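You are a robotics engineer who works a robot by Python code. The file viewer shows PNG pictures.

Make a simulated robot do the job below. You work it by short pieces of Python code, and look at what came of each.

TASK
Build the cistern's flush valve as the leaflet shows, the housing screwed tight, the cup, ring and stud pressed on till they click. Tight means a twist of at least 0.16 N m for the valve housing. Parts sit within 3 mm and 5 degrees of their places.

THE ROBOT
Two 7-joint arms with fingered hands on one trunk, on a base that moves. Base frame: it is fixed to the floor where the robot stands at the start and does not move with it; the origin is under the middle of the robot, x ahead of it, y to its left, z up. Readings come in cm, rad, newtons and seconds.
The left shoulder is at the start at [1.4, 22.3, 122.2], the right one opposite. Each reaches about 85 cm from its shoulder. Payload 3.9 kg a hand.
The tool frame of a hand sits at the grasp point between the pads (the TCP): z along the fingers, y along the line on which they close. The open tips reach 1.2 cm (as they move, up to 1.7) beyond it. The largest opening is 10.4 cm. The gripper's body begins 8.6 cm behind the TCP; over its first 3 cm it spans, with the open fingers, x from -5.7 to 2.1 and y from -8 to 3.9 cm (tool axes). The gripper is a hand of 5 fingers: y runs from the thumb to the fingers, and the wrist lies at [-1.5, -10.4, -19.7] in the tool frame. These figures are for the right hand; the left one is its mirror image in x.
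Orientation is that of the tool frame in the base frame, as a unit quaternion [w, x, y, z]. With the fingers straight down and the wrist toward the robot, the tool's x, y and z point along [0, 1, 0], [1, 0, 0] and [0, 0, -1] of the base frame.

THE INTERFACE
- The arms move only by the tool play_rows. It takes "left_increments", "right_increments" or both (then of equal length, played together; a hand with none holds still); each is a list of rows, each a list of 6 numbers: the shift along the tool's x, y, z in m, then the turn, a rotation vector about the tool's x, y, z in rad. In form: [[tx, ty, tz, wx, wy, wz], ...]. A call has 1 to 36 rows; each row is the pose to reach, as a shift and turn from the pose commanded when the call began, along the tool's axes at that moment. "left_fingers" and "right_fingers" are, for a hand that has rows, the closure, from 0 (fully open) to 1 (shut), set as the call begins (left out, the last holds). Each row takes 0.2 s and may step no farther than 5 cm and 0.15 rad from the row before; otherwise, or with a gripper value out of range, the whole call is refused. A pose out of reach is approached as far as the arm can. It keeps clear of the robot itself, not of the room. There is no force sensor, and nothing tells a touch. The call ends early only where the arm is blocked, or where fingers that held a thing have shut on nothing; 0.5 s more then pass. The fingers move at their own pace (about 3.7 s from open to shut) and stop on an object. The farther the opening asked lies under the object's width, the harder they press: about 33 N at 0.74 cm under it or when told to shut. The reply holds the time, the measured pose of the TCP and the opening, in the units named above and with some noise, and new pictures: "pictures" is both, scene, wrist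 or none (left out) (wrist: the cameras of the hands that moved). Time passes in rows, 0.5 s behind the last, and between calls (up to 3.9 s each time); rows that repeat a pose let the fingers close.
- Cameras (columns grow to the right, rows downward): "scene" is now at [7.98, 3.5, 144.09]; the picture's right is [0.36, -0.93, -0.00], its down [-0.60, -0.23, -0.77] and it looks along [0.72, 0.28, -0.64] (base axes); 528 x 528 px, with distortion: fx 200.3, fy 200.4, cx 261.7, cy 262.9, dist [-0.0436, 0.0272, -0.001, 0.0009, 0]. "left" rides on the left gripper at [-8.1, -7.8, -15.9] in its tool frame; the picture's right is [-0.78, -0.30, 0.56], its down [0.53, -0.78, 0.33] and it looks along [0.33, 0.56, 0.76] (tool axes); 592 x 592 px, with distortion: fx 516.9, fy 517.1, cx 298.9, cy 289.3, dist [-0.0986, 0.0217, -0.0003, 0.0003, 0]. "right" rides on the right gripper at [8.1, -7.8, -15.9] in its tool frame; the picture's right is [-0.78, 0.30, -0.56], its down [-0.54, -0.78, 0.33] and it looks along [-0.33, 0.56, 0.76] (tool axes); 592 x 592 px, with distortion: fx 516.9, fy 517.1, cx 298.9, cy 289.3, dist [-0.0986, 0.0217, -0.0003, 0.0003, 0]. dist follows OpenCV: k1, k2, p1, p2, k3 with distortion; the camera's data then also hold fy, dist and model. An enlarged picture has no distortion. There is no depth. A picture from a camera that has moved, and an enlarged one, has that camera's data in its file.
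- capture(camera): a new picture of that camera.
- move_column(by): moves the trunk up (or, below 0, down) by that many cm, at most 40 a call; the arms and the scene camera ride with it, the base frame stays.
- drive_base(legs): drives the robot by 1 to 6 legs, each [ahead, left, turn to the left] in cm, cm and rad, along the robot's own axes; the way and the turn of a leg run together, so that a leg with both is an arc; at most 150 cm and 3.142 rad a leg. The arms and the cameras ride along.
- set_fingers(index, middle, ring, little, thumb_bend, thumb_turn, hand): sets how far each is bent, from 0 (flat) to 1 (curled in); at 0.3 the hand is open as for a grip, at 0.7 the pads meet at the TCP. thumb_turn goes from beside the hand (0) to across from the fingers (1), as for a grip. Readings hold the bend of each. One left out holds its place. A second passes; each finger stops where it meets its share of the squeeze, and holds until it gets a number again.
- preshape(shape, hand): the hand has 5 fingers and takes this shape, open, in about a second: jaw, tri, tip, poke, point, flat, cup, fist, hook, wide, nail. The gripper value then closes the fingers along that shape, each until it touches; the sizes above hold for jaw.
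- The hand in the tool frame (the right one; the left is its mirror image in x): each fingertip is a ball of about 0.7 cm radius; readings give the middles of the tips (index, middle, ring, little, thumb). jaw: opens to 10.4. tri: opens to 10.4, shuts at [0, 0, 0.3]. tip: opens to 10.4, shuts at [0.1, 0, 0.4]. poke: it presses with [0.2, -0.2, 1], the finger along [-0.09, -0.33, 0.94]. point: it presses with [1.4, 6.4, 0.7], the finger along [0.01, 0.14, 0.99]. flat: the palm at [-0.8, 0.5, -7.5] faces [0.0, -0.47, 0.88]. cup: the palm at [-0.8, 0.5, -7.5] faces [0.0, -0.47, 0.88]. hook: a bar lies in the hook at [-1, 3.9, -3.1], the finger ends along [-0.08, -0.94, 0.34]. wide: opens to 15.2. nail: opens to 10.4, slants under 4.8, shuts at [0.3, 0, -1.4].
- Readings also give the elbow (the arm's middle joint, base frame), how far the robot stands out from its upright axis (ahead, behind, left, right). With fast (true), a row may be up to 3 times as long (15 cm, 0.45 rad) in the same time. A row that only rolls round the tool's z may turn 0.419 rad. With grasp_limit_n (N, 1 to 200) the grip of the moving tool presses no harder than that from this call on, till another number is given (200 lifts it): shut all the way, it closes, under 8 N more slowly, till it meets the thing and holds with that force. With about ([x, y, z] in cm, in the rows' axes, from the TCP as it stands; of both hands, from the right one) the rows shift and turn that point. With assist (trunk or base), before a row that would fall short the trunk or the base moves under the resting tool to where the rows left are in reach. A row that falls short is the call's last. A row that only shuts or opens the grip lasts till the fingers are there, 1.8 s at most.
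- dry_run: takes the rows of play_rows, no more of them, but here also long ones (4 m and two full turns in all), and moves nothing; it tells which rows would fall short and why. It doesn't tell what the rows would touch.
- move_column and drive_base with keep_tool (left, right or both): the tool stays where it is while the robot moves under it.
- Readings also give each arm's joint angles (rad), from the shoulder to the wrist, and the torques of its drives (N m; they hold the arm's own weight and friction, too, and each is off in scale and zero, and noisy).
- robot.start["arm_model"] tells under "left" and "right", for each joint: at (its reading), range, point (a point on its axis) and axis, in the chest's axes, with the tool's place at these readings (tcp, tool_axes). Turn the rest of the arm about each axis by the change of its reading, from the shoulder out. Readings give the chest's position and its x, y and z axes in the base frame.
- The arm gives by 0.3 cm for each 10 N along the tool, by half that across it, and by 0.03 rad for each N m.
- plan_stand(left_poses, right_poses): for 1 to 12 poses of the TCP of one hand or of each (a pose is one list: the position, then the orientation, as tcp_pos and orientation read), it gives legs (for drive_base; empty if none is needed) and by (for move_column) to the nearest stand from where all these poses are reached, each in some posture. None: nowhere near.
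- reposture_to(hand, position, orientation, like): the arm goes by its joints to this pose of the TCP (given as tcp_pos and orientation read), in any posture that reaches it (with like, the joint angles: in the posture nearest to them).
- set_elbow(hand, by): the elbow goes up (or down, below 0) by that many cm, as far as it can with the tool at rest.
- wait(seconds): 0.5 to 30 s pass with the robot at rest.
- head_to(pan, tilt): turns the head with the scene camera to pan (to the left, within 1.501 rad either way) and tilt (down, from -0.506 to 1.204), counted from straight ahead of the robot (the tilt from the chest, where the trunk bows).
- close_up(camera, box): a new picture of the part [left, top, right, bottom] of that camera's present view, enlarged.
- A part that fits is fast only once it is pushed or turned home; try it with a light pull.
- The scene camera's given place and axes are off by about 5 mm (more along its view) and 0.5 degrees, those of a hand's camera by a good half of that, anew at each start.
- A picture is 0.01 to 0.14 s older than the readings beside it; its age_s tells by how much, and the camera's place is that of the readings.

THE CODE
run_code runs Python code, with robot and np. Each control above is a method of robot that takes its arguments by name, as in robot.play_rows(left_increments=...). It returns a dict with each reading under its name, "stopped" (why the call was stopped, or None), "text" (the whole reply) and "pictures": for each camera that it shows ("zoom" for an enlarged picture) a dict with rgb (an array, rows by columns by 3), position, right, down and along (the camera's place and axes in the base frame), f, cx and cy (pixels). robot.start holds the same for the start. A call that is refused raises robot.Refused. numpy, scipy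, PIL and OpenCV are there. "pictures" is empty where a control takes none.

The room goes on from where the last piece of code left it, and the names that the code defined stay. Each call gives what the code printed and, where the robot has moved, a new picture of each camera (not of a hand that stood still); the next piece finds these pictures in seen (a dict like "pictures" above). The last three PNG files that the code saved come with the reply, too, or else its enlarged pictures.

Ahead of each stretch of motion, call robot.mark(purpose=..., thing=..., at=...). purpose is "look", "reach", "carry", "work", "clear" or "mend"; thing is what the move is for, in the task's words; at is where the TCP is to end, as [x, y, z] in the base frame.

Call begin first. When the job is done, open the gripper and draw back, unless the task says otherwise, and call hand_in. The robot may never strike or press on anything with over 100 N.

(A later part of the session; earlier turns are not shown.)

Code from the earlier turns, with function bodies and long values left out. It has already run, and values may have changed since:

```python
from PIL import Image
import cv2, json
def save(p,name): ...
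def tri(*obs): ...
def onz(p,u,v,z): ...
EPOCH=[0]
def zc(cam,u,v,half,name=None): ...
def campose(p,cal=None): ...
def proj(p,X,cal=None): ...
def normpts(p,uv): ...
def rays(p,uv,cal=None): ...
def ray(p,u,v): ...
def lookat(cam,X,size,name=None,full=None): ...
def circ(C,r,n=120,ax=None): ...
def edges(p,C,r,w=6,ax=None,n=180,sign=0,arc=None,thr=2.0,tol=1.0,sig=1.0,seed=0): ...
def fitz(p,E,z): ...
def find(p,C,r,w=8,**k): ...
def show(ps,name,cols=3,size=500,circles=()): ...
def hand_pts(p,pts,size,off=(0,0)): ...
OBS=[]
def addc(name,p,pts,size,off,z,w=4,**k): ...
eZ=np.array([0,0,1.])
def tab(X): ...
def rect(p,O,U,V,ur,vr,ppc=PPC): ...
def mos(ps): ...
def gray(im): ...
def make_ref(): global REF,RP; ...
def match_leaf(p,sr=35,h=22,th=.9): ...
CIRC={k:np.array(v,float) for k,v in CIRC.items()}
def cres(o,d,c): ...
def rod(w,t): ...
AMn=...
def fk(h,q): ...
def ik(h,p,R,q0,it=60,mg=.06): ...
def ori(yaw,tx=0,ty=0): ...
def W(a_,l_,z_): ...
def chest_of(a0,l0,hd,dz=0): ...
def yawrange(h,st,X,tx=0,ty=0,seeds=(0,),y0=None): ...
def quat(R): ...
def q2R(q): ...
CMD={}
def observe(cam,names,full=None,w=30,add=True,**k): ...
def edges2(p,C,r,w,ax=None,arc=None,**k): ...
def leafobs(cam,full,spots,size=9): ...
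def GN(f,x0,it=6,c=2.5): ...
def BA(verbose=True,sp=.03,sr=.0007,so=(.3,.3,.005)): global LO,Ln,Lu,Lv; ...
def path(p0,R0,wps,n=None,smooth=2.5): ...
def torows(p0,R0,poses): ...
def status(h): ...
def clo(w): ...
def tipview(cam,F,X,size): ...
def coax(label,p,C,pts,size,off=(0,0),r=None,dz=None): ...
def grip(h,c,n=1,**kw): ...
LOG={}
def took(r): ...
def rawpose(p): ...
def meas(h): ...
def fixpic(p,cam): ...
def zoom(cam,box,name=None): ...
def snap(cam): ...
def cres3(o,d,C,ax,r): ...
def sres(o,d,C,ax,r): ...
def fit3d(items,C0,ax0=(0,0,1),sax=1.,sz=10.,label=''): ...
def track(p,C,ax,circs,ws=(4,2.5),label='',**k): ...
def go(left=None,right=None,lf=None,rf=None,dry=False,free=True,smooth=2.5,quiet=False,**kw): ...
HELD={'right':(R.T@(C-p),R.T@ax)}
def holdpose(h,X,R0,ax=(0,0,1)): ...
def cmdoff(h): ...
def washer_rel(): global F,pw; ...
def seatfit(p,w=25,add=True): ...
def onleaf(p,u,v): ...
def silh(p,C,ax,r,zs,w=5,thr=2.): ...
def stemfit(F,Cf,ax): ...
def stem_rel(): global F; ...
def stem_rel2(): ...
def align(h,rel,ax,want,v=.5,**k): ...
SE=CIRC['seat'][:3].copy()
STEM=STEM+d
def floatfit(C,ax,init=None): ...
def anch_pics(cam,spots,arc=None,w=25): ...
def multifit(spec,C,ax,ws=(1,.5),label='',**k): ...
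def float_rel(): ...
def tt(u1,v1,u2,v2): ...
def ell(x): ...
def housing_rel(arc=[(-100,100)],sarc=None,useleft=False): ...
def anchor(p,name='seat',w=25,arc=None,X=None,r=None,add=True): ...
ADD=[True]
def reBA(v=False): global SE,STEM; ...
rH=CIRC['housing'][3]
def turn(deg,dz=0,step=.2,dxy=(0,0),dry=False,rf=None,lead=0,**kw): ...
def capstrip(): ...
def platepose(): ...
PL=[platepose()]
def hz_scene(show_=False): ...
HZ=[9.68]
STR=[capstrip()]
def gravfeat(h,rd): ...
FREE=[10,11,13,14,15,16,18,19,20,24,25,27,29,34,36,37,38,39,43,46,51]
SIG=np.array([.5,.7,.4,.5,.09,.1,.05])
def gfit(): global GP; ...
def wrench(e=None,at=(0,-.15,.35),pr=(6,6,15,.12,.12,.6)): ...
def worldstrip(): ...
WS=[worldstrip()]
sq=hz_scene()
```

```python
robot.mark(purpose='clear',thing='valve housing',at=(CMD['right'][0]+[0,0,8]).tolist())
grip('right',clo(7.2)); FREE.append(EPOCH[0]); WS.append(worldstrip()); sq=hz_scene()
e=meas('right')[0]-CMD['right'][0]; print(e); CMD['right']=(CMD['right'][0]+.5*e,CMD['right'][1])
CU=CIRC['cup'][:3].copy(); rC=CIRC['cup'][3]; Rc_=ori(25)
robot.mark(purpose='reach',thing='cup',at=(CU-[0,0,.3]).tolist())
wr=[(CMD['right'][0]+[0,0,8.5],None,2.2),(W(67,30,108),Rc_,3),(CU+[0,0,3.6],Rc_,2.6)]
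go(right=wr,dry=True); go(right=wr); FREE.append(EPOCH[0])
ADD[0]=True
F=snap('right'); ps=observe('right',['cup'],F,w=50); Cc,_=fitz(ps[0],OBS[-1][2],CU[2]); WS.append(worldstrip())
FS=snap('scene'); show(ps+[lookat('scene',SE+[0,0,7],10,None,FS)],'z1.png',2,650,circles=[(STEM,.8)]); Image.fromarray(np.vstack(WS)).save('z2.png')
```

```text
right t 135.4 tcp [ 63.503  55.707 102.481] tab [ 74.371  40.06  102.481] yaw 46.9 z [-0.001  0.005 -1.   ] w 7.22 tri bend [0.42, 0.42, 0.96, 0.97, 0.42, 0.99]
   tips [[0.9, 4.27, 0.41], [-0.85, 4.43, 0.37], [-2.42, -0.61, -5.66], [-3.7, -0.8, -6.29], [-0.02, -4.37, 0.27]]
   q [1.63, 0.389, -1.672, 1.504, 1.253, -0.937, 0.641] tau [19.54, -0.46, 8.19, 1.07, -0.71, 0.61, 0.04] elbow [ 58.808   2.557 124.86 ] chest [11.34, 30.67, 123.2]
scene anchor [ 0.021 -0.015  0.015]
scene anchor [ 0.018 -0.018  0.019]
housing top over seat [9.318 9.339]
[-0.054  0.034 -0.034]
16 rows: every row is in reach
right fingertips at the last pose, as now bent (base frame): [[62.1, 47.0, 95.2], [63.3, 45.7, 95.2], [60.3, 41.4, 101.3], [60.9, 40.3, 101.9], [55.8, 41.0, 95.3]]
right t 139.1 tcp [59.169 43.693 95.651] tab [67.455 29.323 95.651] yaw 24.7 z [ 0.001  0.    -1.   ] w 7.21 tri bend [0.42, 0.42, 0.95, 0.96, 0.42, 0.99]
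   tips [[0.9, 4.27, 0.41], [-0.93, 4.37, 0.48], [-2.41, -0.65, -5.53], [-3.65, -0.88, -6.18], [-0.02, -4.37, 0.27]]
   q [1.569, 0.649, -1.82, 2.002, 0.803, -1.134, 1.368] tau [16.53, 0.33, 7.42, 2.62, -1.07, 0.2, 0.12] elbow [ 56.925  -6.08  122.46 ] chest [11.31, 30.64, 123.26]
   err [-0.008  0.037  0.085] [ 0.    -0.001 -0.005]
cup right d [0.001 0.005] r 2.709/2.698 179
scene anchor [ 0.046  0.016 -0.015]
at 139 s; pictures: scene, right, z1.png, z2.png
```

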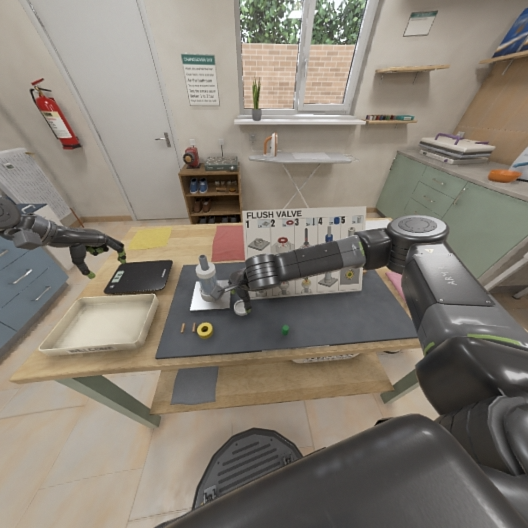

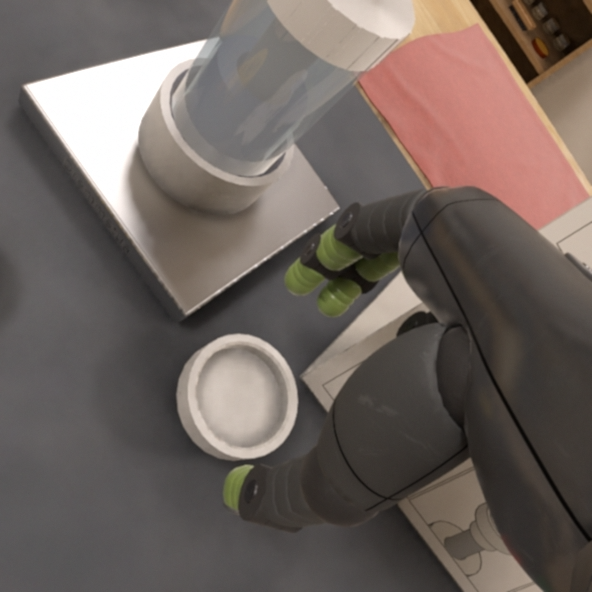

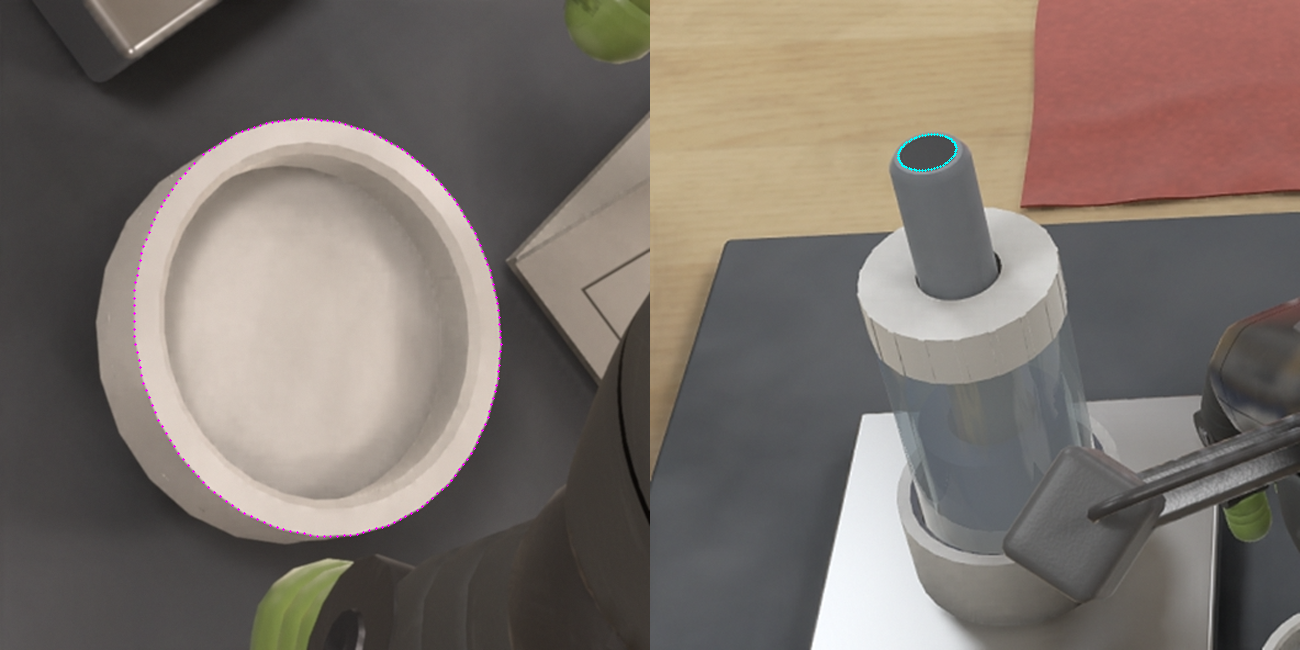

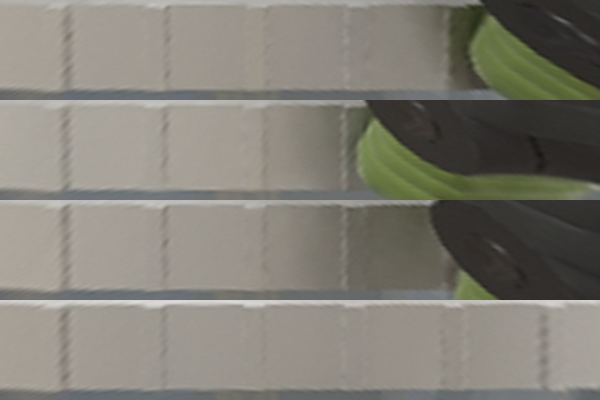

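```python
Cc,axc,_=track(ps[0],Cc,eZ,[(rC,0,None)],label='cup',sax=.002)
_,rCc=coax('chamfer',ps[0],Cc,[(159,315),(305,142),(478,345),(330,511)],650,dz=0)
coax('bore',ps[0],Cc,[(468,340),(420,215),(440,450),(350,162)],650)
dzB,_=coax('band low',ps[0],Cc,[(97,320),(120,432),(200,522),(290,544),(130,222)],650,r=rC)
tgt=Cc+cmdoff('right')-[0,0,.12]+CMD['right'][1]@[0,.1,0]; print(tgt-CU)
go(right=[(tgt+[0,0,2],None,1.2),(tgt,None,1.)],rf=clo(6.2)); FREE.append(EPOCH[0])
r=grip('right',1,grasp_limit_n=22)
def cupfit():
    p,R=meas('right'); C=p+R@HELD['right'][0]; ax=R@HELD['right'][1]; q=lookat('right',C-.4*ax,3.8)
    E=edges2(q,C,rC,20,ax=ax); C,ax=fit3d([(q,E,rC,0)],C,ax,sax=.03)
    C,ax=multifit([(q,rC,0,5,None,1.),(q,rCc,0,4,None,1.),(q,rC,dzB,5,[(-70,70)],1.5)],C,ax,ws=(1,.6,.5),label='cup'); HELD['right']=(R.T@(C-p),R.T@ax); print(HELD['right']); return q
HELD['right']=(np.array([0,-.1,-.12]),np.array([0,0,-1.]))
show([cupfit()],'z1.png',1,650)
```

```text
cup C [59.132 43.666 92.046] ax [ 0. -0.  1.] sd [0.012 0.004 0.02  0.002 0.002] rms 0.34
chamfer dz 0.00 r 2.371 rms 0.023 z 92.05
bore dz -0.57 r 2.491 rms 0.043 z 91.48
band low dz -1.19 r 2.698 rms 0.022 z 90.86
[ 0.039  0.044 -0.103]
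right t 140.8 tcp [59.321 43.704 91.872] tab [67.606 29.3   91.872] yaw 24.7 z [ 0.001  0.    -1.   ] w 6.17 tri bend [0.46, 0.46, 0.95, 0.96, 0.46, 0.99]
   tips [[0.95, 3.82, 0.38], [-0.92, 3.79, 0.45], [-2.41, -0.65, -5.53], [-3.61, -0.83, -6.15], [-0.03, -3.92, 0.31]]
   q [1.485, 0.637, -1.843, 1.963, 0.705, -1.101, 1.395] tau [16.02, 0.88, 7.57, 2.44, -0.98, 0.21, 0.09] elbow [ 56.669  -5.498 120.12 ] chest [11.3, 30.65, 123.26]
   err [0.104 0.004 0.009] [ 0.    -0.001 -0.004]
right t 142.3 tcp [59.293 43.675 91.856] tab [67.571 29.278 91.856] yaw 24.7 z [ 0.     0.001 -1.   ] w 4.25 tri bend [0.53, 0.53, 0.99, 1.0, 0.55, 1.0]
   tips [[0.86, 2.95, 0.42], [-0.85, 2.93, 0.38], [-2.57, -0.66, -6.15], [-3.52, -0.72, -6.76], [0.02, -3.16, 0.36]]
   q [1.485, 0.637, -1.843, 1.965, 0.703, -1.101, 1.396] tau [16.34, 0.4, 7.11, 3.03, -1.03, 0.14, 0.03] elbow [ 56.518  -5.71  120.15 ] chest [11.31, 30.65, 123.26]
cup C [59.233 43.7   92.011] ax [ 0.011 -0.004  1.   ] sd [0.01  0.002 0.017 0.002 0.003] rms 0.48
(array([ 0.056, -0.032, -0.154]), array([-0.009,  0.007, -1.   ]))
at 142 s; pictures: scene, right, z1.png
```

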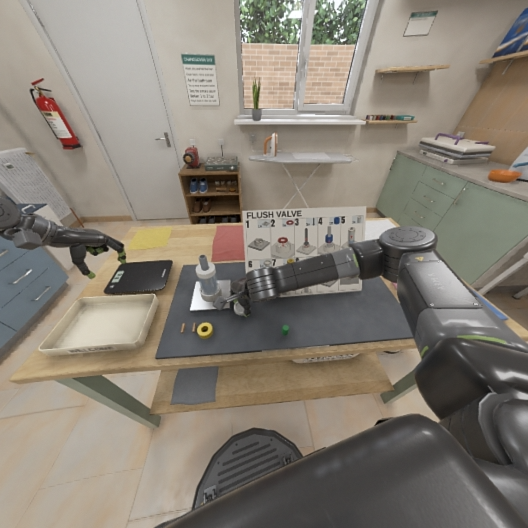

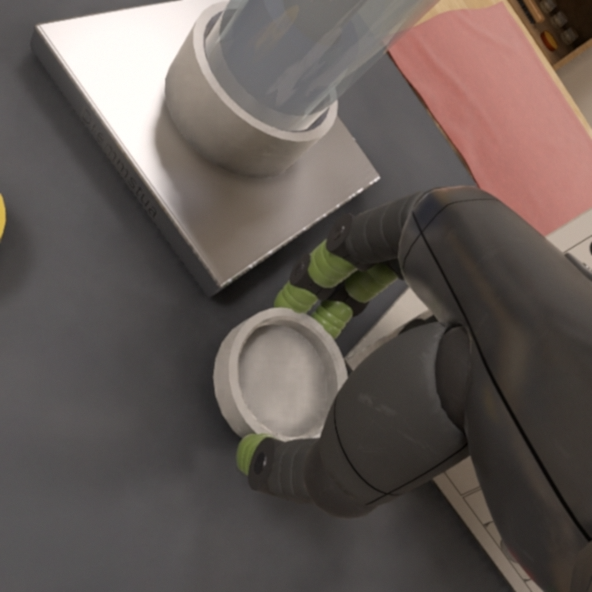

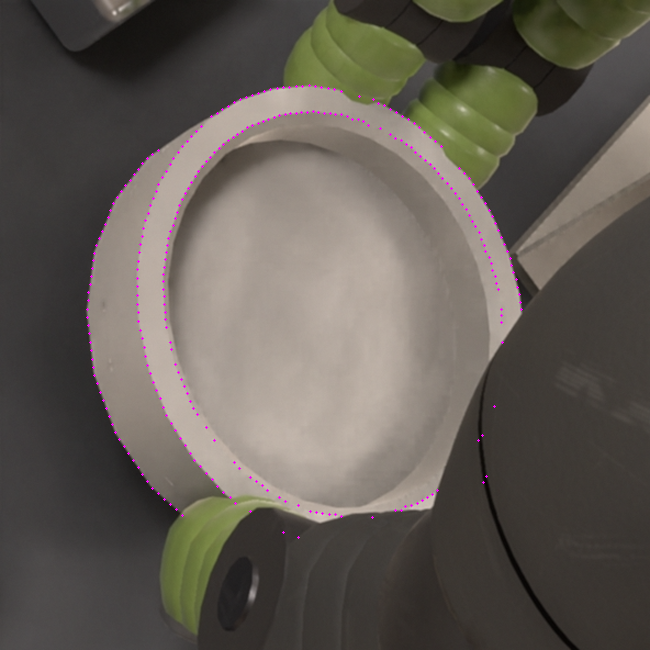

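```python
HC=2.83
robot.mark(purpose='carry',thing='cup',at=(STEM+[0,0,1.1]).tolist())
P1,R1=holdpose('right',STEM+[0,0,HC+1.0],ori(60))
wr=[(CMD['right'][0]+[0,0,3],None,1.5),(W(67.5,31,112.3),ori(50)),(P1+[0,0,.4],R1,2.6),(P1,R1,.8)]
go(right=wr,dry=True); go(right=wr); FREE.append(EPOCH[0])
def cup_rel(anch=True):
    cupfit(); p,R=meas('right'); C=p+R@HELD['right'][0]; ax=R@HELD['right'][1]
    (ra,rq,rh),d=anch_pics('right',[(C-.4*ax,3.8),(SE+[0,0,9.32],3.8)],arc=[(-80,80)],w=30); (sa,sq),_=anch_pics('scene',[(C-2.5*ax,4.6)],arc=[(-90,90)],w=10)
    C=C+d; Ch,_=multifit([(rh,rH,0,8,[(-100,100)],1.5)],SE+[0,0,9.32],eZ,sax=.002,sz=.02); print('housing top check',Ch-SE); print('right only',C-STEM,ax)
    C,ax=multifit([(rq,rC,0,3,None,1.),(rq,rCc,0,3,None,1.),(rq,rC,dzB,4,[(-70,70)],1.5),(sq,rC,0,6,None,1.),(sq,rC,dzB,6,[(-80,80)],1.5)],C,ax,label='both')
    E=silh(sq,STEM,eZ,1.15,np.linspace(-4,-2.2,8),8); o,dd=rays(sq,E); print('stem silh',np.round(sres(o,dd,STEM,eZ,0),2))
    print('top rel',C-STEM,'foot rel',C-HC*ax-STEM); show([ra,rq,rh,sq],'z1.png',2,600,circles=[(STEM,.8)]); return C-STEM,ax
rel,ax=cup_rel()
```

```text
15 rows: every row is in reach
right fingertips at the last pose, as now bent (base frame): [[63.8, 58.9, 111.1], [65.5, 58.3, 111.1], [65.9, 54.4, 117.6], [66.9, 54.1, 118.2], [62.8, 52.8, 111.1]]
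right t 145.7 tcp [ 63.786  55.759 111.387] tab [ 74.659  40.047 111.387] yaw 60.0 z [ 0.006  0.007 -1.   ] w 4.22 tri bend [0.53, 0.53, 1.0, 1.0, 0.55, 1.0]
   tips [[0.86, 2.95, 0.42], [-0.85, 2.93, 0.38], [-2.53, -0.44, -6.46], [-3.71, -0.59, -6.99], [0.02, -3.16, 0.36]]
   q [1.765, 0.387, -1.602, 1.398, 1.599, -0.995, 0.213] tau [19.32, 0.04, 7.98, 0.28, -0.48, 0.92, 0.1] elbow [ 58.296   2.203 128.88 ] chest [11.3, 30.65, 123.35]
   err [ 0.096 -0.045 -0.059] [0.003 0.005 0.001]
cup C [ 63.727  55.738 111.519] ax [ 0.011 -0.006  1.   ] sd [0.009 0.007 0.017 0.002 0.003] rms 0.47
(array([ 0.05 , -0.036, -0.133]), array([-0.016,  0.005, -1.   ]))
right anchor [ 0.051  0.078 -0.01 ]
scene anchor [ 0.015 -0.021  0.024]
housing top check [0.043 0.027 9.218]
right only [0.153 0.028 3.741] [ 0.011 -0.006  1.   ]
both C [ 63.755  55.798 111.558] ax [ 0.013 -0.004  1.   ] sd [0.004 0.003 0.006 0.002 0.002] rms 0.55
stem silh [1.2  1.2  1.2  1.2  1.19 1.19 1.19 1.2  1.09 1.09 1.1  1.1  1.1  1.1  1.1  1.1 ]
top rel [0.13  0.009 3.79 ] foot rel [0.093 0.02  0.96 ]
at 146 s; pictures: scene, right, z1.png
```

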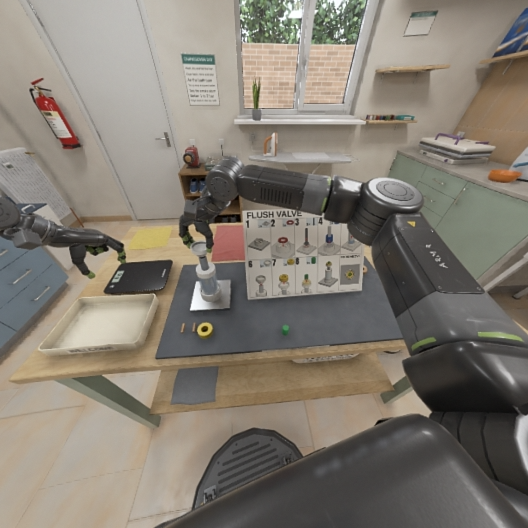

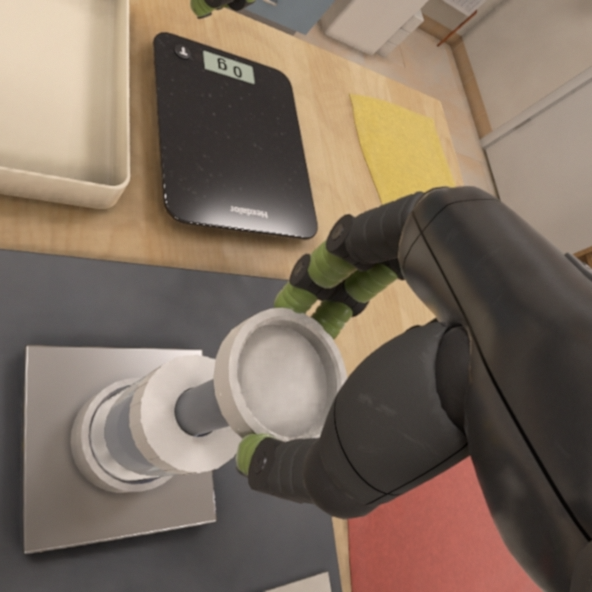

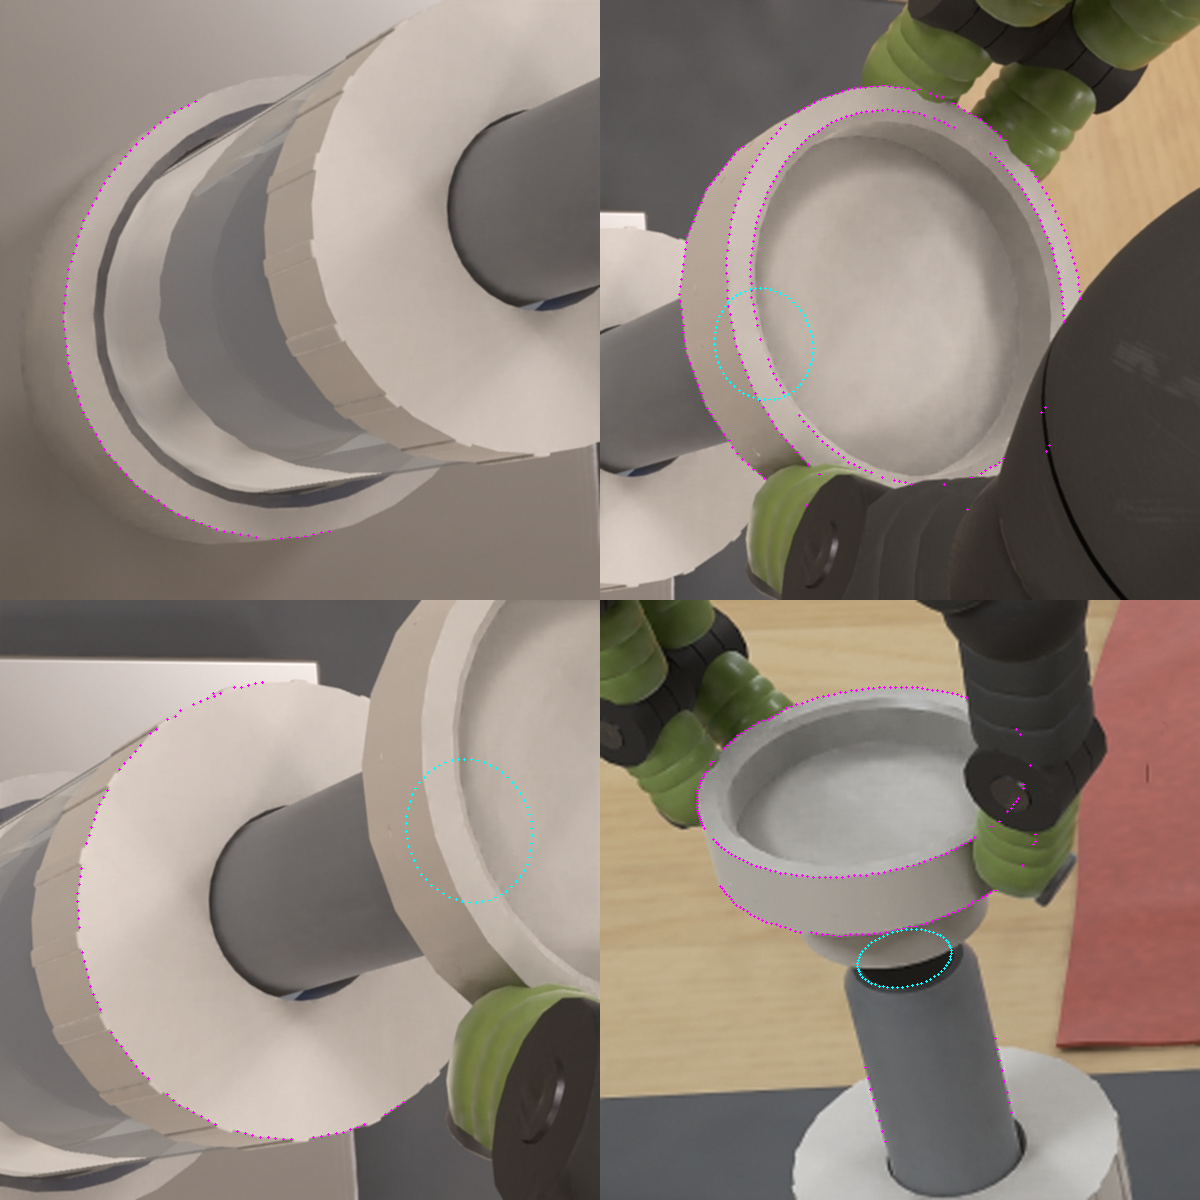

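```python
dS=np.array([.02,-.045,0]); STEM=STEM+dS; rel=rel-dS; gfit()
go(right=[align('right',rel,ax,[0,0,HC+.2],.35),align('right',rel,ax,[0,0,HC-.8],.25)],free=False,smooth=1.5); wrench()
rel,ax=cup_rel()
```

```text
resid [0.338 0.387 0.257 0.269 0.064 0.071 0.056]
right t 147.7 tcp [ 63.533  55.715 109.703] tab [ 74.402  40.062 109.703] yaw 60.0 z [ 0.023 -0.002 -1.   ] w 4.22 tri bend [0.53, 0.53, 1.0, 1.0, 0.55, 1.0]
   tips [[0.86, 2.95, 0.42], [-0.85, 2.93, 0.38], [-2.53, -0.44, -6.46], [-3.71, -0.59, -6.99], [0.02, -3.16, 0.36]]
   q [1.744, 0.391, -1.623, 1.431, 1.55, -0.97, 0.244] tau [19.41, 0.33, 8.04, 0.73, -0.57, 0.83, 0.14] elbow [ 58.548   2.227 128.06 ] chest [11.3, 30.67, 123.35]
   err [-0.073 -0.023  0.031] [-0.002 -0.     0.   ]
60 F [-0.1  0.4 -0.1] M [ 0.02  0.01 -0.06] sd [0.64 0.83 0.78 0.12 0.11 0.09]
cup C [ 63.476  55.699 109.826] ax [-0.01   0.003  1.   ] sd [0.009 0.006 0.017 0.002 0.003] rms 0.48
(array([ 0.047, -0.031, -0.124]), array([-0.012,  0.004, -1.   ]))
right anchor [ 0.054  0.067 -0.082]
scene anchor [ 0.024 -0.014  0.014]
housing top check [0.039 0.022 9.245]
right only [-0.114  0.022  1.975] [-0.01   0.003  1.   ]
both C [ 63.506  55.749 109.794] ax [-0.008  0.007  1.   ] sd [0.004 0.003 0.007 0.002 0.002] rms 0.54
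stem silh [1.13 1.13 1.13 1.13 1.14 1.14 1.14 1.14 1.15 1.15 1.15 1.16 1.16 1.16 1.16 1.15]
top rel [-0.139  0.005  2.025] foot rel [-0.115 -0.015 -0.805]
at 148 s; pictures: scene, right, z1.png
```

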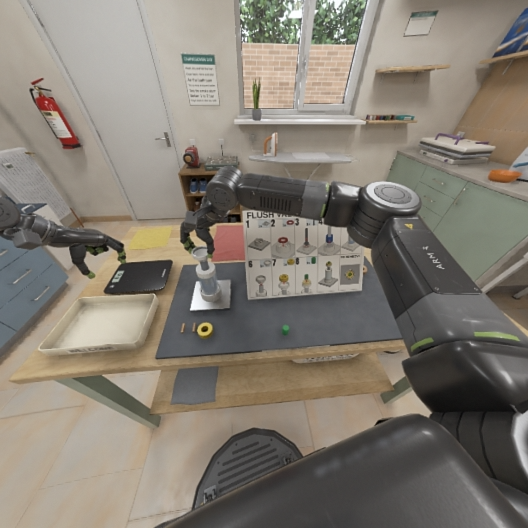

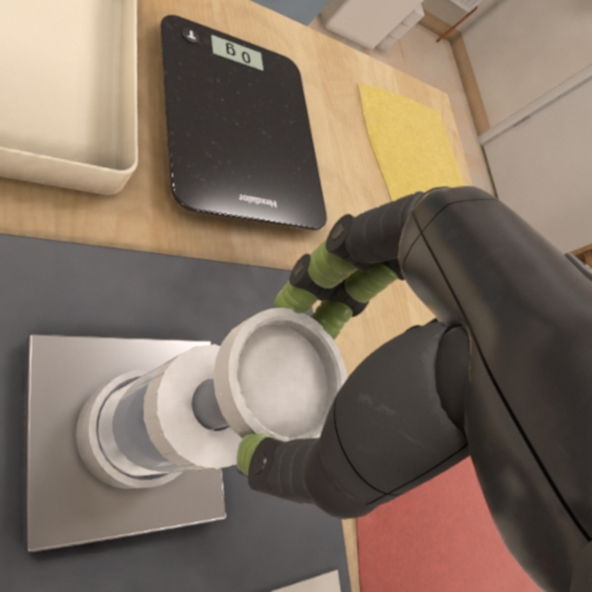

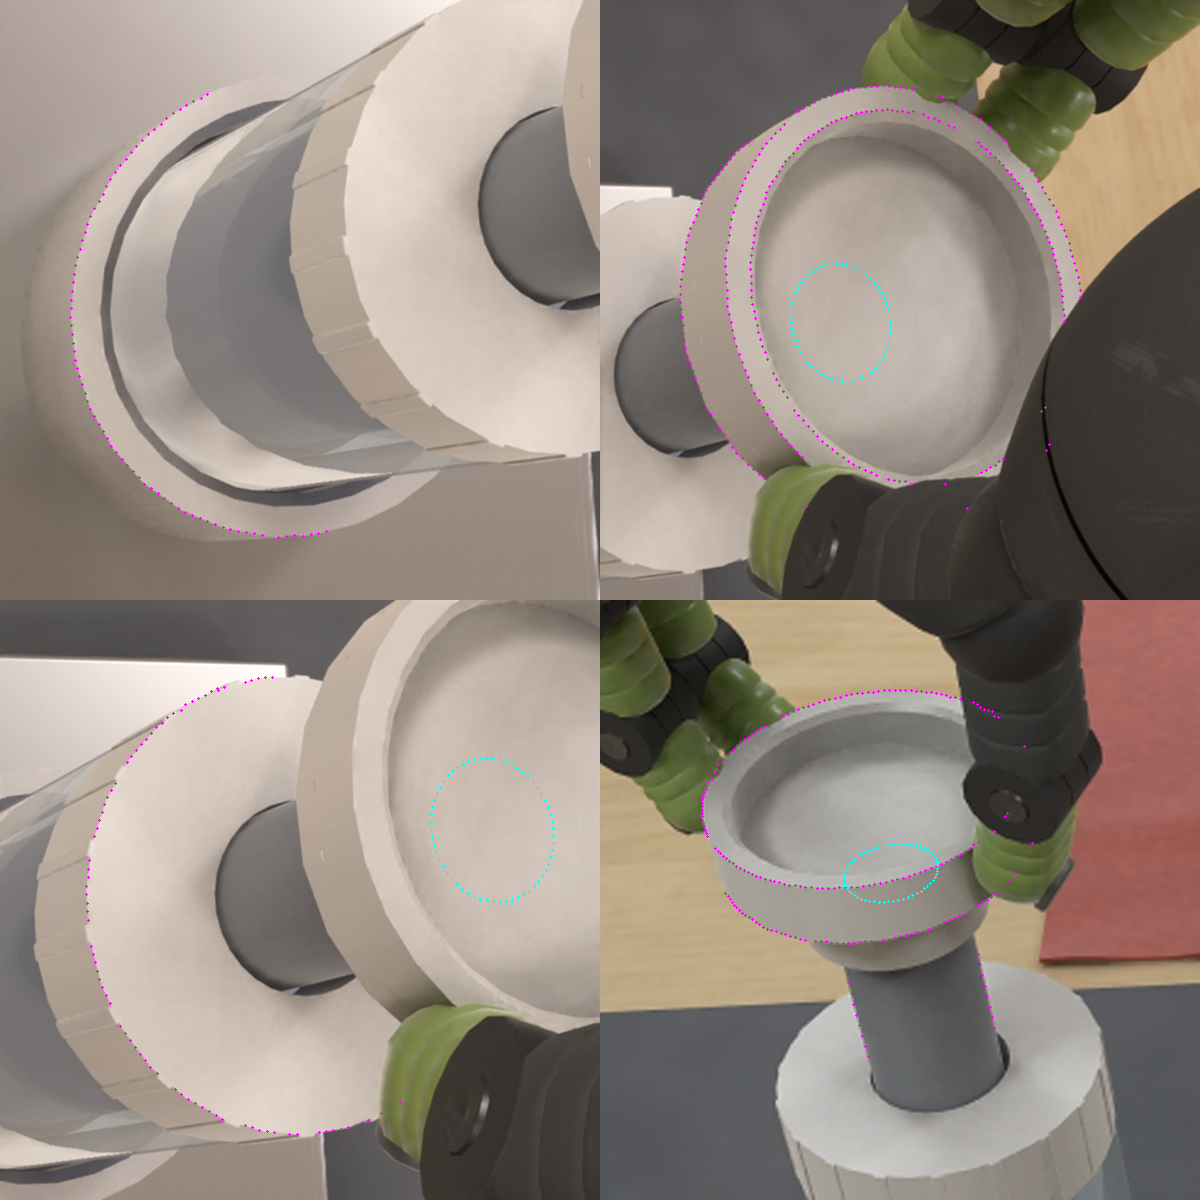

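```python
FREE.append(EPOCH[0]); ADD[0]=False
robot.mark(purpose='work',thing='cup',at=(STEM+[0,0,1.0]).tolist())
a_=np.array([-.007,.003,1.]); a_/=np.linalg.norm(a_)
go(right=[align('right',rel,a_,[-.04,-.02,1.15],.15)],free=False,smooth=1.5); wrench()
rel,ax=cup_rel()
```

```text
right t 149.5 tcp [ 63.78   55.702 108.942] tab [ 74.64   39.994 108.942] yaw 60.0 z [ 0.014  0.006 -1.   ] w 4.21 tri bend [0.53, 0.53, 1.0, 1.0, 0.55, 1.0]
   tips [[0.86, 2.95, 0.42], [-0.85, 2.93, 0.38], [-2.45, -0.39, -6.47], [-3.65, -0.43, -7.01], [0.11, -3.15, 0.28]]
   q [1.724, 0.396, -1.62, 1.428, 1.546, -0.956, 0.237] tau [18.04, -1.15, 6.94, 0.65, -0.46, 0.35, 0.02] elbow [ 58.296   1.977 127.73 ] chest [11.26, 30.65, 123.35]
   err [ 0.076 -0.011  0.145] [ 0.002  0.002 -0.   ]
61 F [-0.6 -0.3 -2.7] M [-0.04 -0.01  0.04] sd [0.65 0.83 0.78 0.12 0.11 0.09]
cup C [ 63.703  55.698 109.118] ax [-0.011 -0.002  1.   ] sd [0.009 0.007 0.017 0.002 0.003] rms 0.45
(array([ 0.07 , -0.024, -0.177]), array([-0.002,  0.004, -1.   ]))
right anchor [-0.063  0.038 -0.071]
scene anchor [ 0.018 -0.015  0.015]
housing top check [0.029 0.017 9.264]
right only [-0.005 -0.008  1.278] [-0.011 -0.002  1.   ]
both C [ 63.625  55.726 109.077] ax [-0.01  0.    1.  ] sd [0.004 0.003 0.007 0.002 0.002] rms 0.48
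stem silh [1.13 1.13 1.13 1.13 1.14 1.14 1.14 1.15 1.15 1.16 1.16 1.16 1.16 1.16]
top rel [-0.02  -0.018  1.308] foot rel [ 0.009 -0.019 -1.522]
at 150 s; pictures: scene, right, z1.png
```

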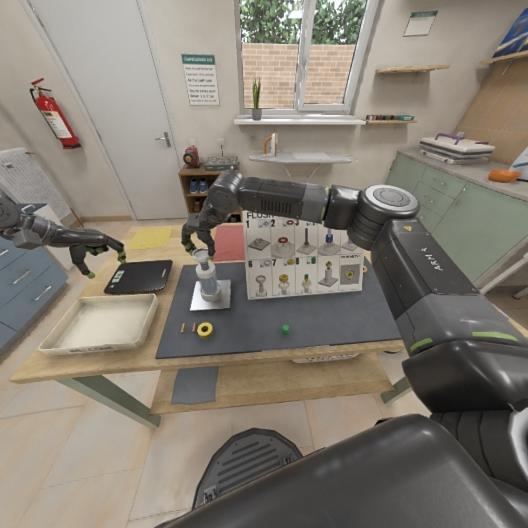

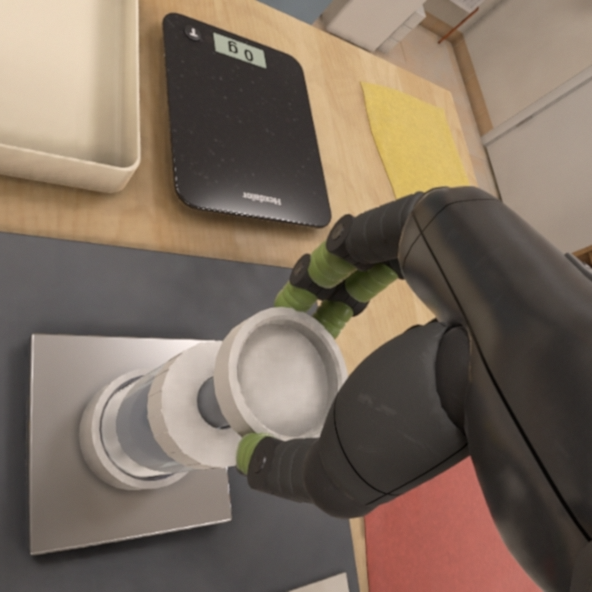

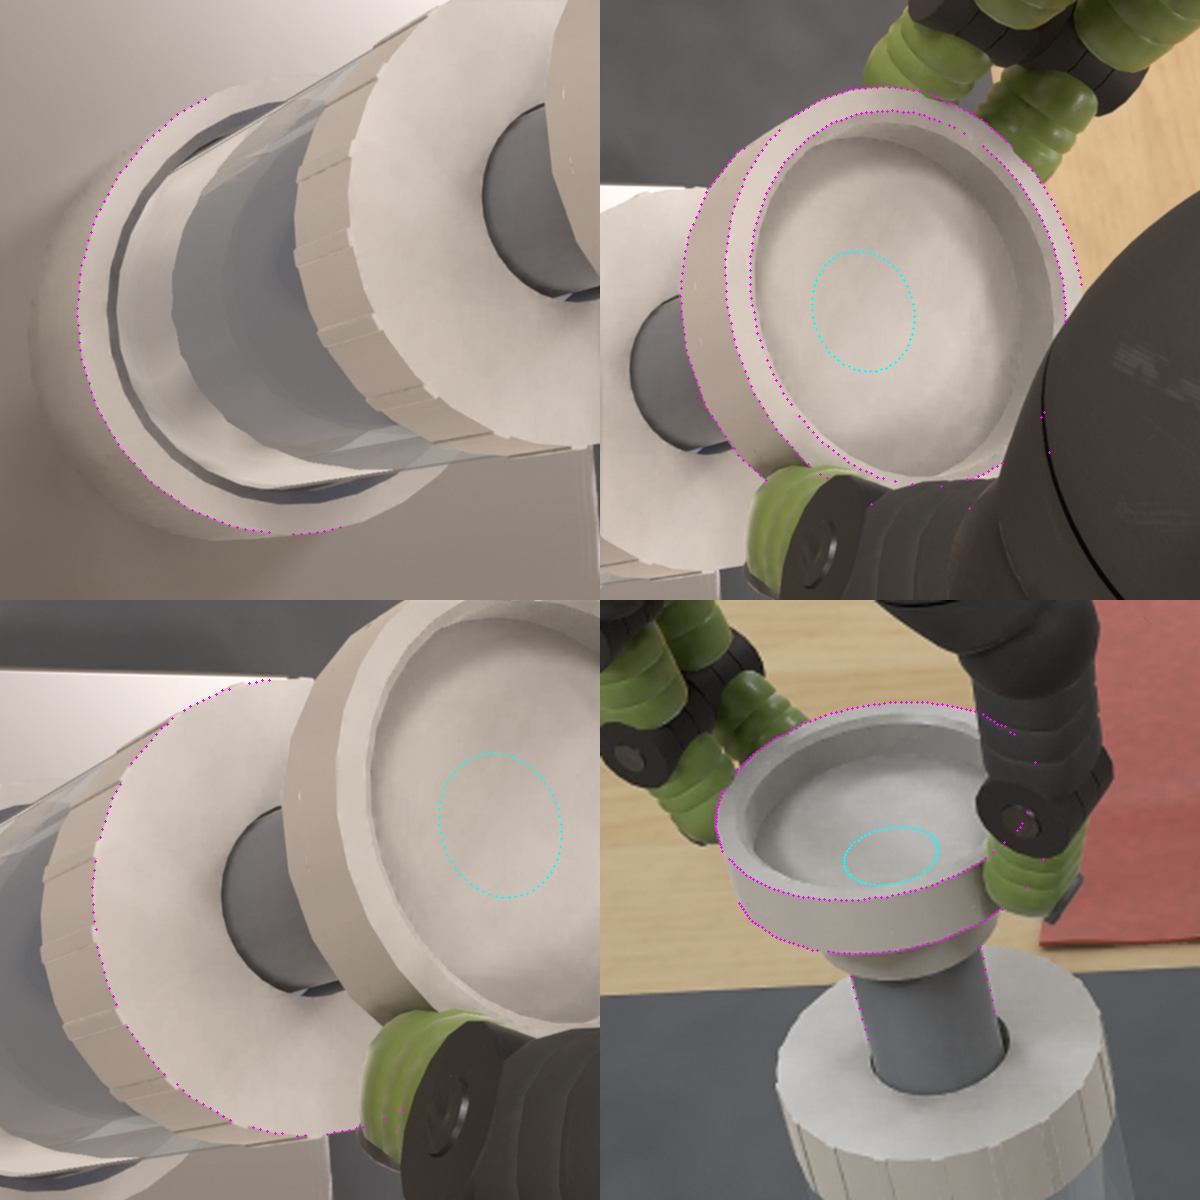

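```python
go(right=[(CMD['right'][0]-[0,0,.6],None,.15)],free=False,smooth=1.5); wrench()
rel,ax=cup_rel()
```

```text
right t 151.1 tcp [ 63.722  55.698 108.772] tab [ 74.582  40.003 108.772] yaw 60.0 z [ 0.014  0.009 -1.   ] w 4.22 tri bend [0.53, 0.53, 1.0, 1.0, 0.55, 1.0]
   tips [[0.86, 2.95, 0.42], [-0.85, 2.93, 0.38], [-2.45, -0.39, -6.47], [-3.65, -0.43, -7.01], [0.11, -3.15, 0.28]]
   q [1.719, 0.396, -1.62, 1.424, 1.543, -0.953, 0.236] tau [14.85, -0.03, 4.19, 0.99, -0.6, -0.08, 0.03] elbow [ 58.503   1.673 127.36 ] chest [11.21, 30.49, 123.33]
   err [ 0.018 -0.015  0.575] [ 0.005  0.002 -0.001]
62 F [ 0.5  0.5 -9.1] M [ 0.01  0.   -0.05] sd [0.65 0.84 0.78 0.12 0.11 0.09]
cup C [ 63.649  55.703 109.007] ax [ 0.001 -0.003  1.   ] sd [0.009 0.007 0.017 0.002 0.003] rms 0.48
(array([ 0.068, -0.014, -0.236]), array([-0.013,  0.009, -1.   ]))
right anchor [ 0.003  0.032 -0.054]
scene anchor [ 0.02  -0.006  0.014]
housing top check [0.034 0.008 9.277]
right only [ 0.007 -0.009  1.184] [ 0.001 -0.003  1.   ]
both C [ 63.634  55.722 108.991] ax [0.002 0.    1.   ] sd [0.004 0.004 0.007 0.002 0.002] rms 0.51
stem silh [1.14 1.14 1.14 1.14 1.14 1.14 1.19 1.15 1.15 1.15 1.15 1.15 1.15 1.18 1.04]
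top rel [-0.011 -0.022  1.222] foot rel [-0.018 -0.023 -1.608]
at 151 s; pictures: scene, z1.png
```

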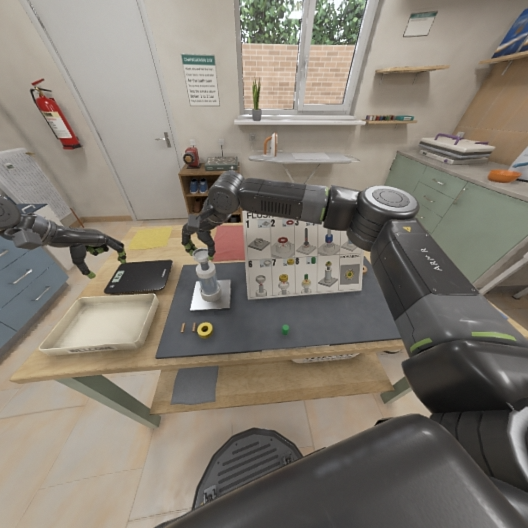

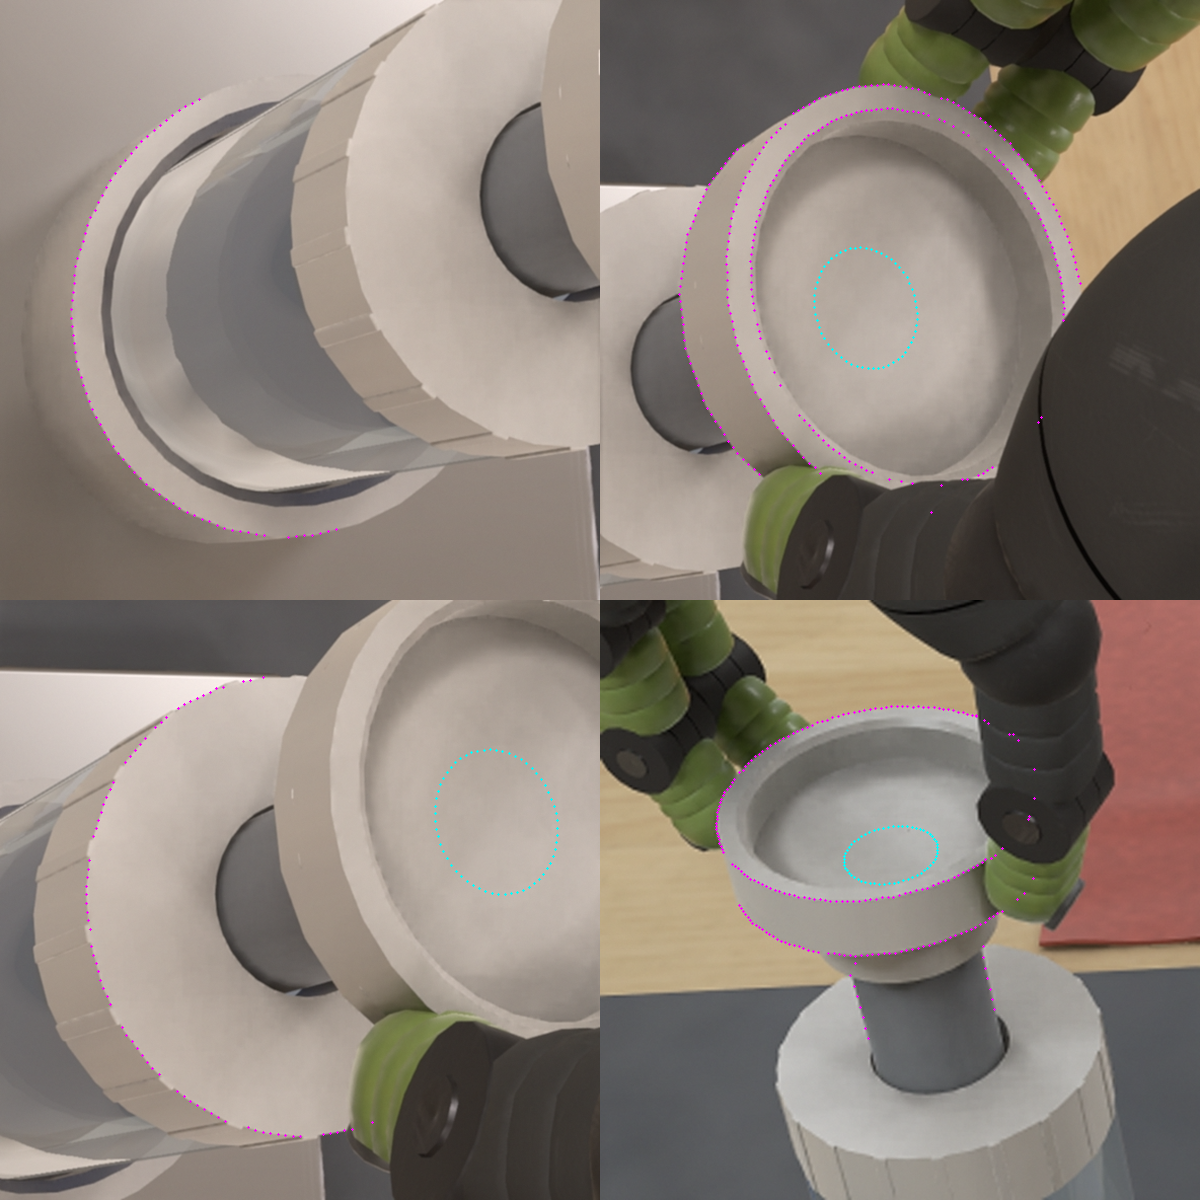

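```python
go(right=[(CMD['right'][0]-[0,0,.7],None,.2)],free=False,smooth=1.5); wrench()
rel,ax=cup_rel()
```

```text
right t 152.6 tcp [ 63.669  55.761 108.656] tab [ 74.545  40.076 108.656] yaw 60.0 z [ 0.017  0.016 -1.   ] w 4.3 tri bend [0.53, 0.54, 1.0, 1.0, 0.55, 1.0]
   tips [[0.86, 2.95, 0.42], [-0.93, 2.94, 0.3], [-2.45, -0.39, -6.47], [-3.65, -0.43, -7.01], [0.03, -3.19, 0.33]]
   q [1.721, 0.396, -1.639, 1.424, 1.545, -0.927, 0.237] tau [10.18, -0.68, 1.01, 1.6, -0.37, -0.97, -0.11] elbow [ 58.383   1.865 127.74 ] chest [11.1, 30.52, 123.47]
   err [-0.035  0.048  1.159] [ 0.013 -0.001 -0.001]
63 F [ -0.2   0.3 -17.1] M [0.01 0.02 0.07] sd [0.65 0.85 0.78 0.12 0.11 0.09]
cup C [ 63.589  55.731 109.095] ax [0.004 0.002 1.   ] sd [0.01  0.008 0.019 0.002 0.003] rms 0.44
(array([ 0.063, -0.044, -0.441]), array([-0.014,  0.023, -1.   ]))
right anchor [ 0.094  0.062 -0.137]
scene anchor [ 0.02  -0.016  0.024]
housing top check [0.038 0.015 9.271]
right only [0.037 0.048 1.189] [0.004 0.002 1.   ]
both C [ 63.675  55.788 108.972] ax [0.003 0.004 1.   ] sd [0.005 0.004 0.007 0.002 0.002] rms 0.51
stem silh [1.12 1.11 1.12 1.12 1.12 1.11 1.14 1.16 1.17 1.17 1.17 1.17 1.17 1.2  1.21]
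top rel [0.03  0.044 1.203] foot rel [ 0.02   0.034 -1.627]
at 153 s; pictures: scene, z1.png
```

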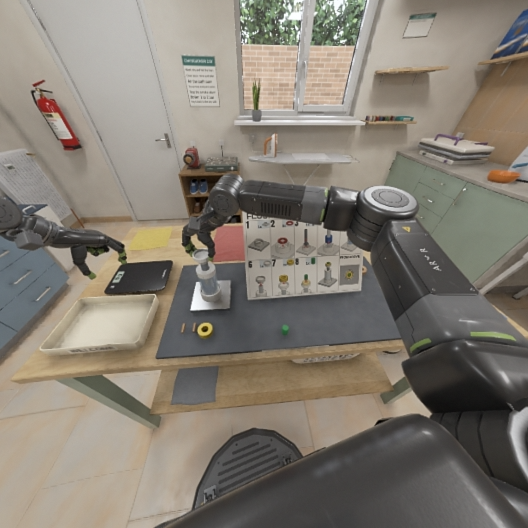

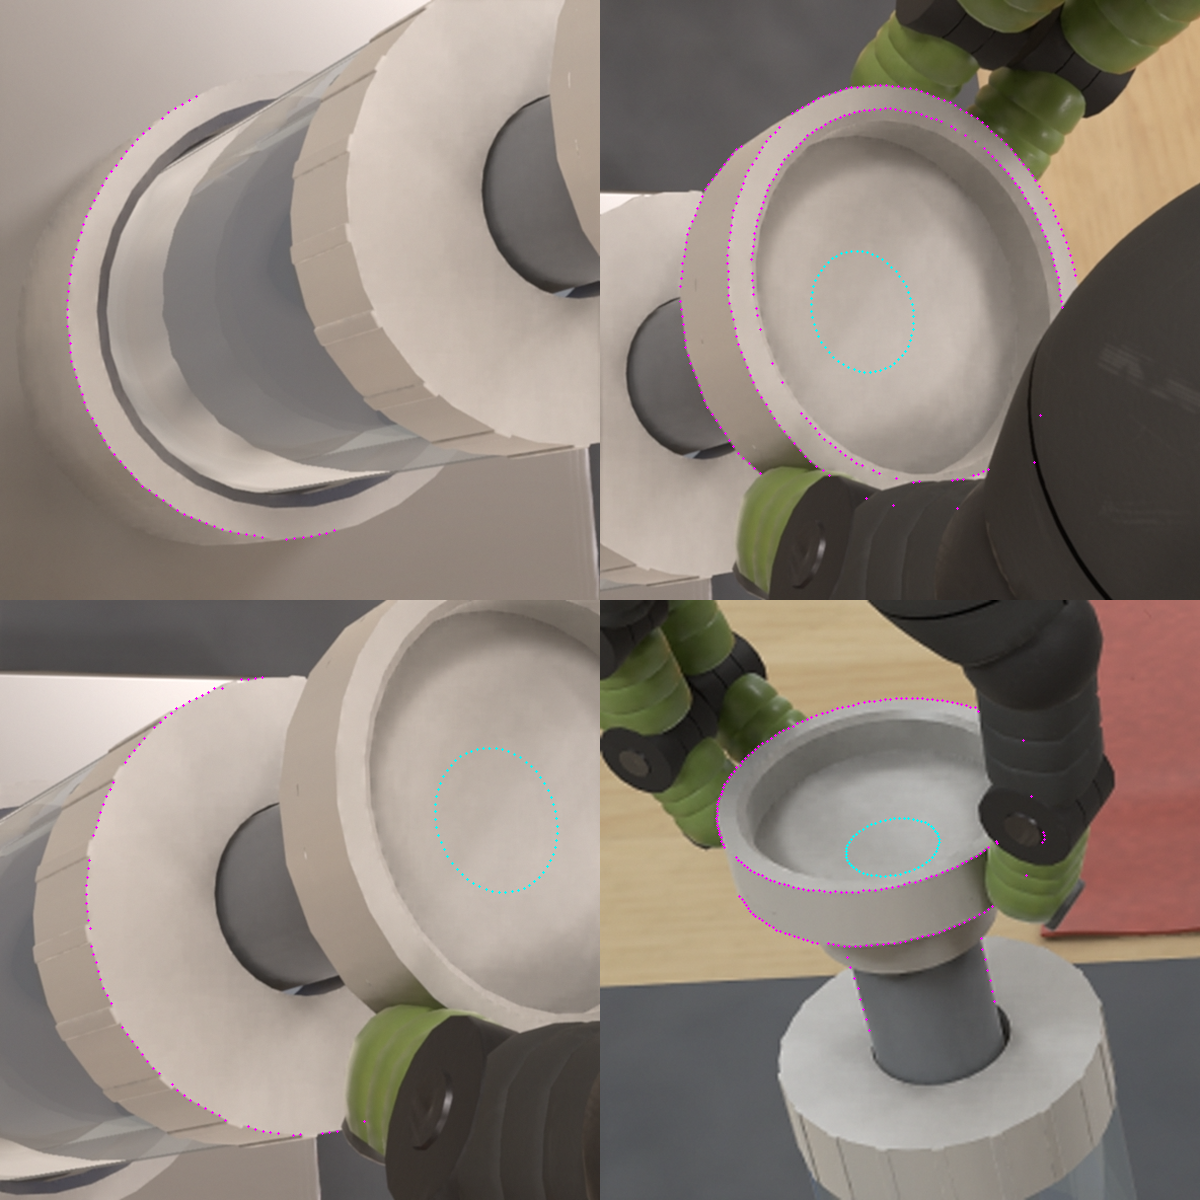

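```python
def floatpic(): return [zoom('left',[480,0,592,112]),lookat('scene',SE+[0,0,2.5],4.5)]
A_=floatpic()
go(right=[(CMD['right'][0]+[0,0,1.65],None,.35)],free=False,smooth=1.5); wrench()
rel,ax=cup_rel(); B_=floatpic(); show([A_[0],B_[0],A_[1],B_[1]],'z2.png',2,500)
```

```text
right t 154.4 tcp [ 63.682  55.763 109.1  ] tab [ 74.558  40.076 109.1  ] yaw 60.0 z [ 0.014  0.004 -1.   ] w 4.22 tri bend [0.53, 0.53, 1.0, 1.0, 0.55, 1.0]
   tips [[0.86, 2.95, 0.42], [-0.93, 2.94, 0.3], [-2.45, -0.39, -6.47], [-3.65, -0.43, -7.01], [0.15, -3.13, 0.3]]
   q [1.731, 0.396, -1.63, 1.428, 1.553, -0.951, 0.237] tau [20.14, -0.62, 8.42, 0.35, -0.41, 0.66, -0.01] elbow [ 58.422   1.948 128.32 ] chest [11.3, 30.68, 123.47]
   err [-0.022  0.05  -0.046] [ 0.001  0.002 -0.001]
64 F [-0.8 -1.   1.3] M [-0.02  0.02  0.13] sd [0.65 0.83 0.78 0.12 0.11 0.09]
cup C [ 63.608  55.742 109.337] ax [0.001 0.007 1.   ] sd [0.009 0.007 0.018 0.002 0.003] rms 0.48
(array([ 0.062, -0.04 , -0.237]), array([-0.011,  0.015, -1.   ]))
right anchor [ 0.024 -0.005 -0.048]
scene anchor [ 0.021 -0.015  0.019]
housing top check [0.032 0.025 9.257]
right only [-0.013 -0.007  1.52 ] [0.001 0.007 1.   ]
both C [ 63.613  55.719 109.33 ] ax [0.002 0.009 1.   ] sd [0.004 0.004 0.007 0.002 0.002] rms 0.53
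stem silh [1.19 1.19 1.19 1.19 1.19 1.18 1.18 1.18 1.1  1.1  1.1  1.11 1.11 1.12 1.11 1.13]
top rel [-0.032 -0.025  1.561] foot rel [-0.038 -0.051 -1.269]
at 154 s; pictures: scene, right, z1.png, z2.png
```

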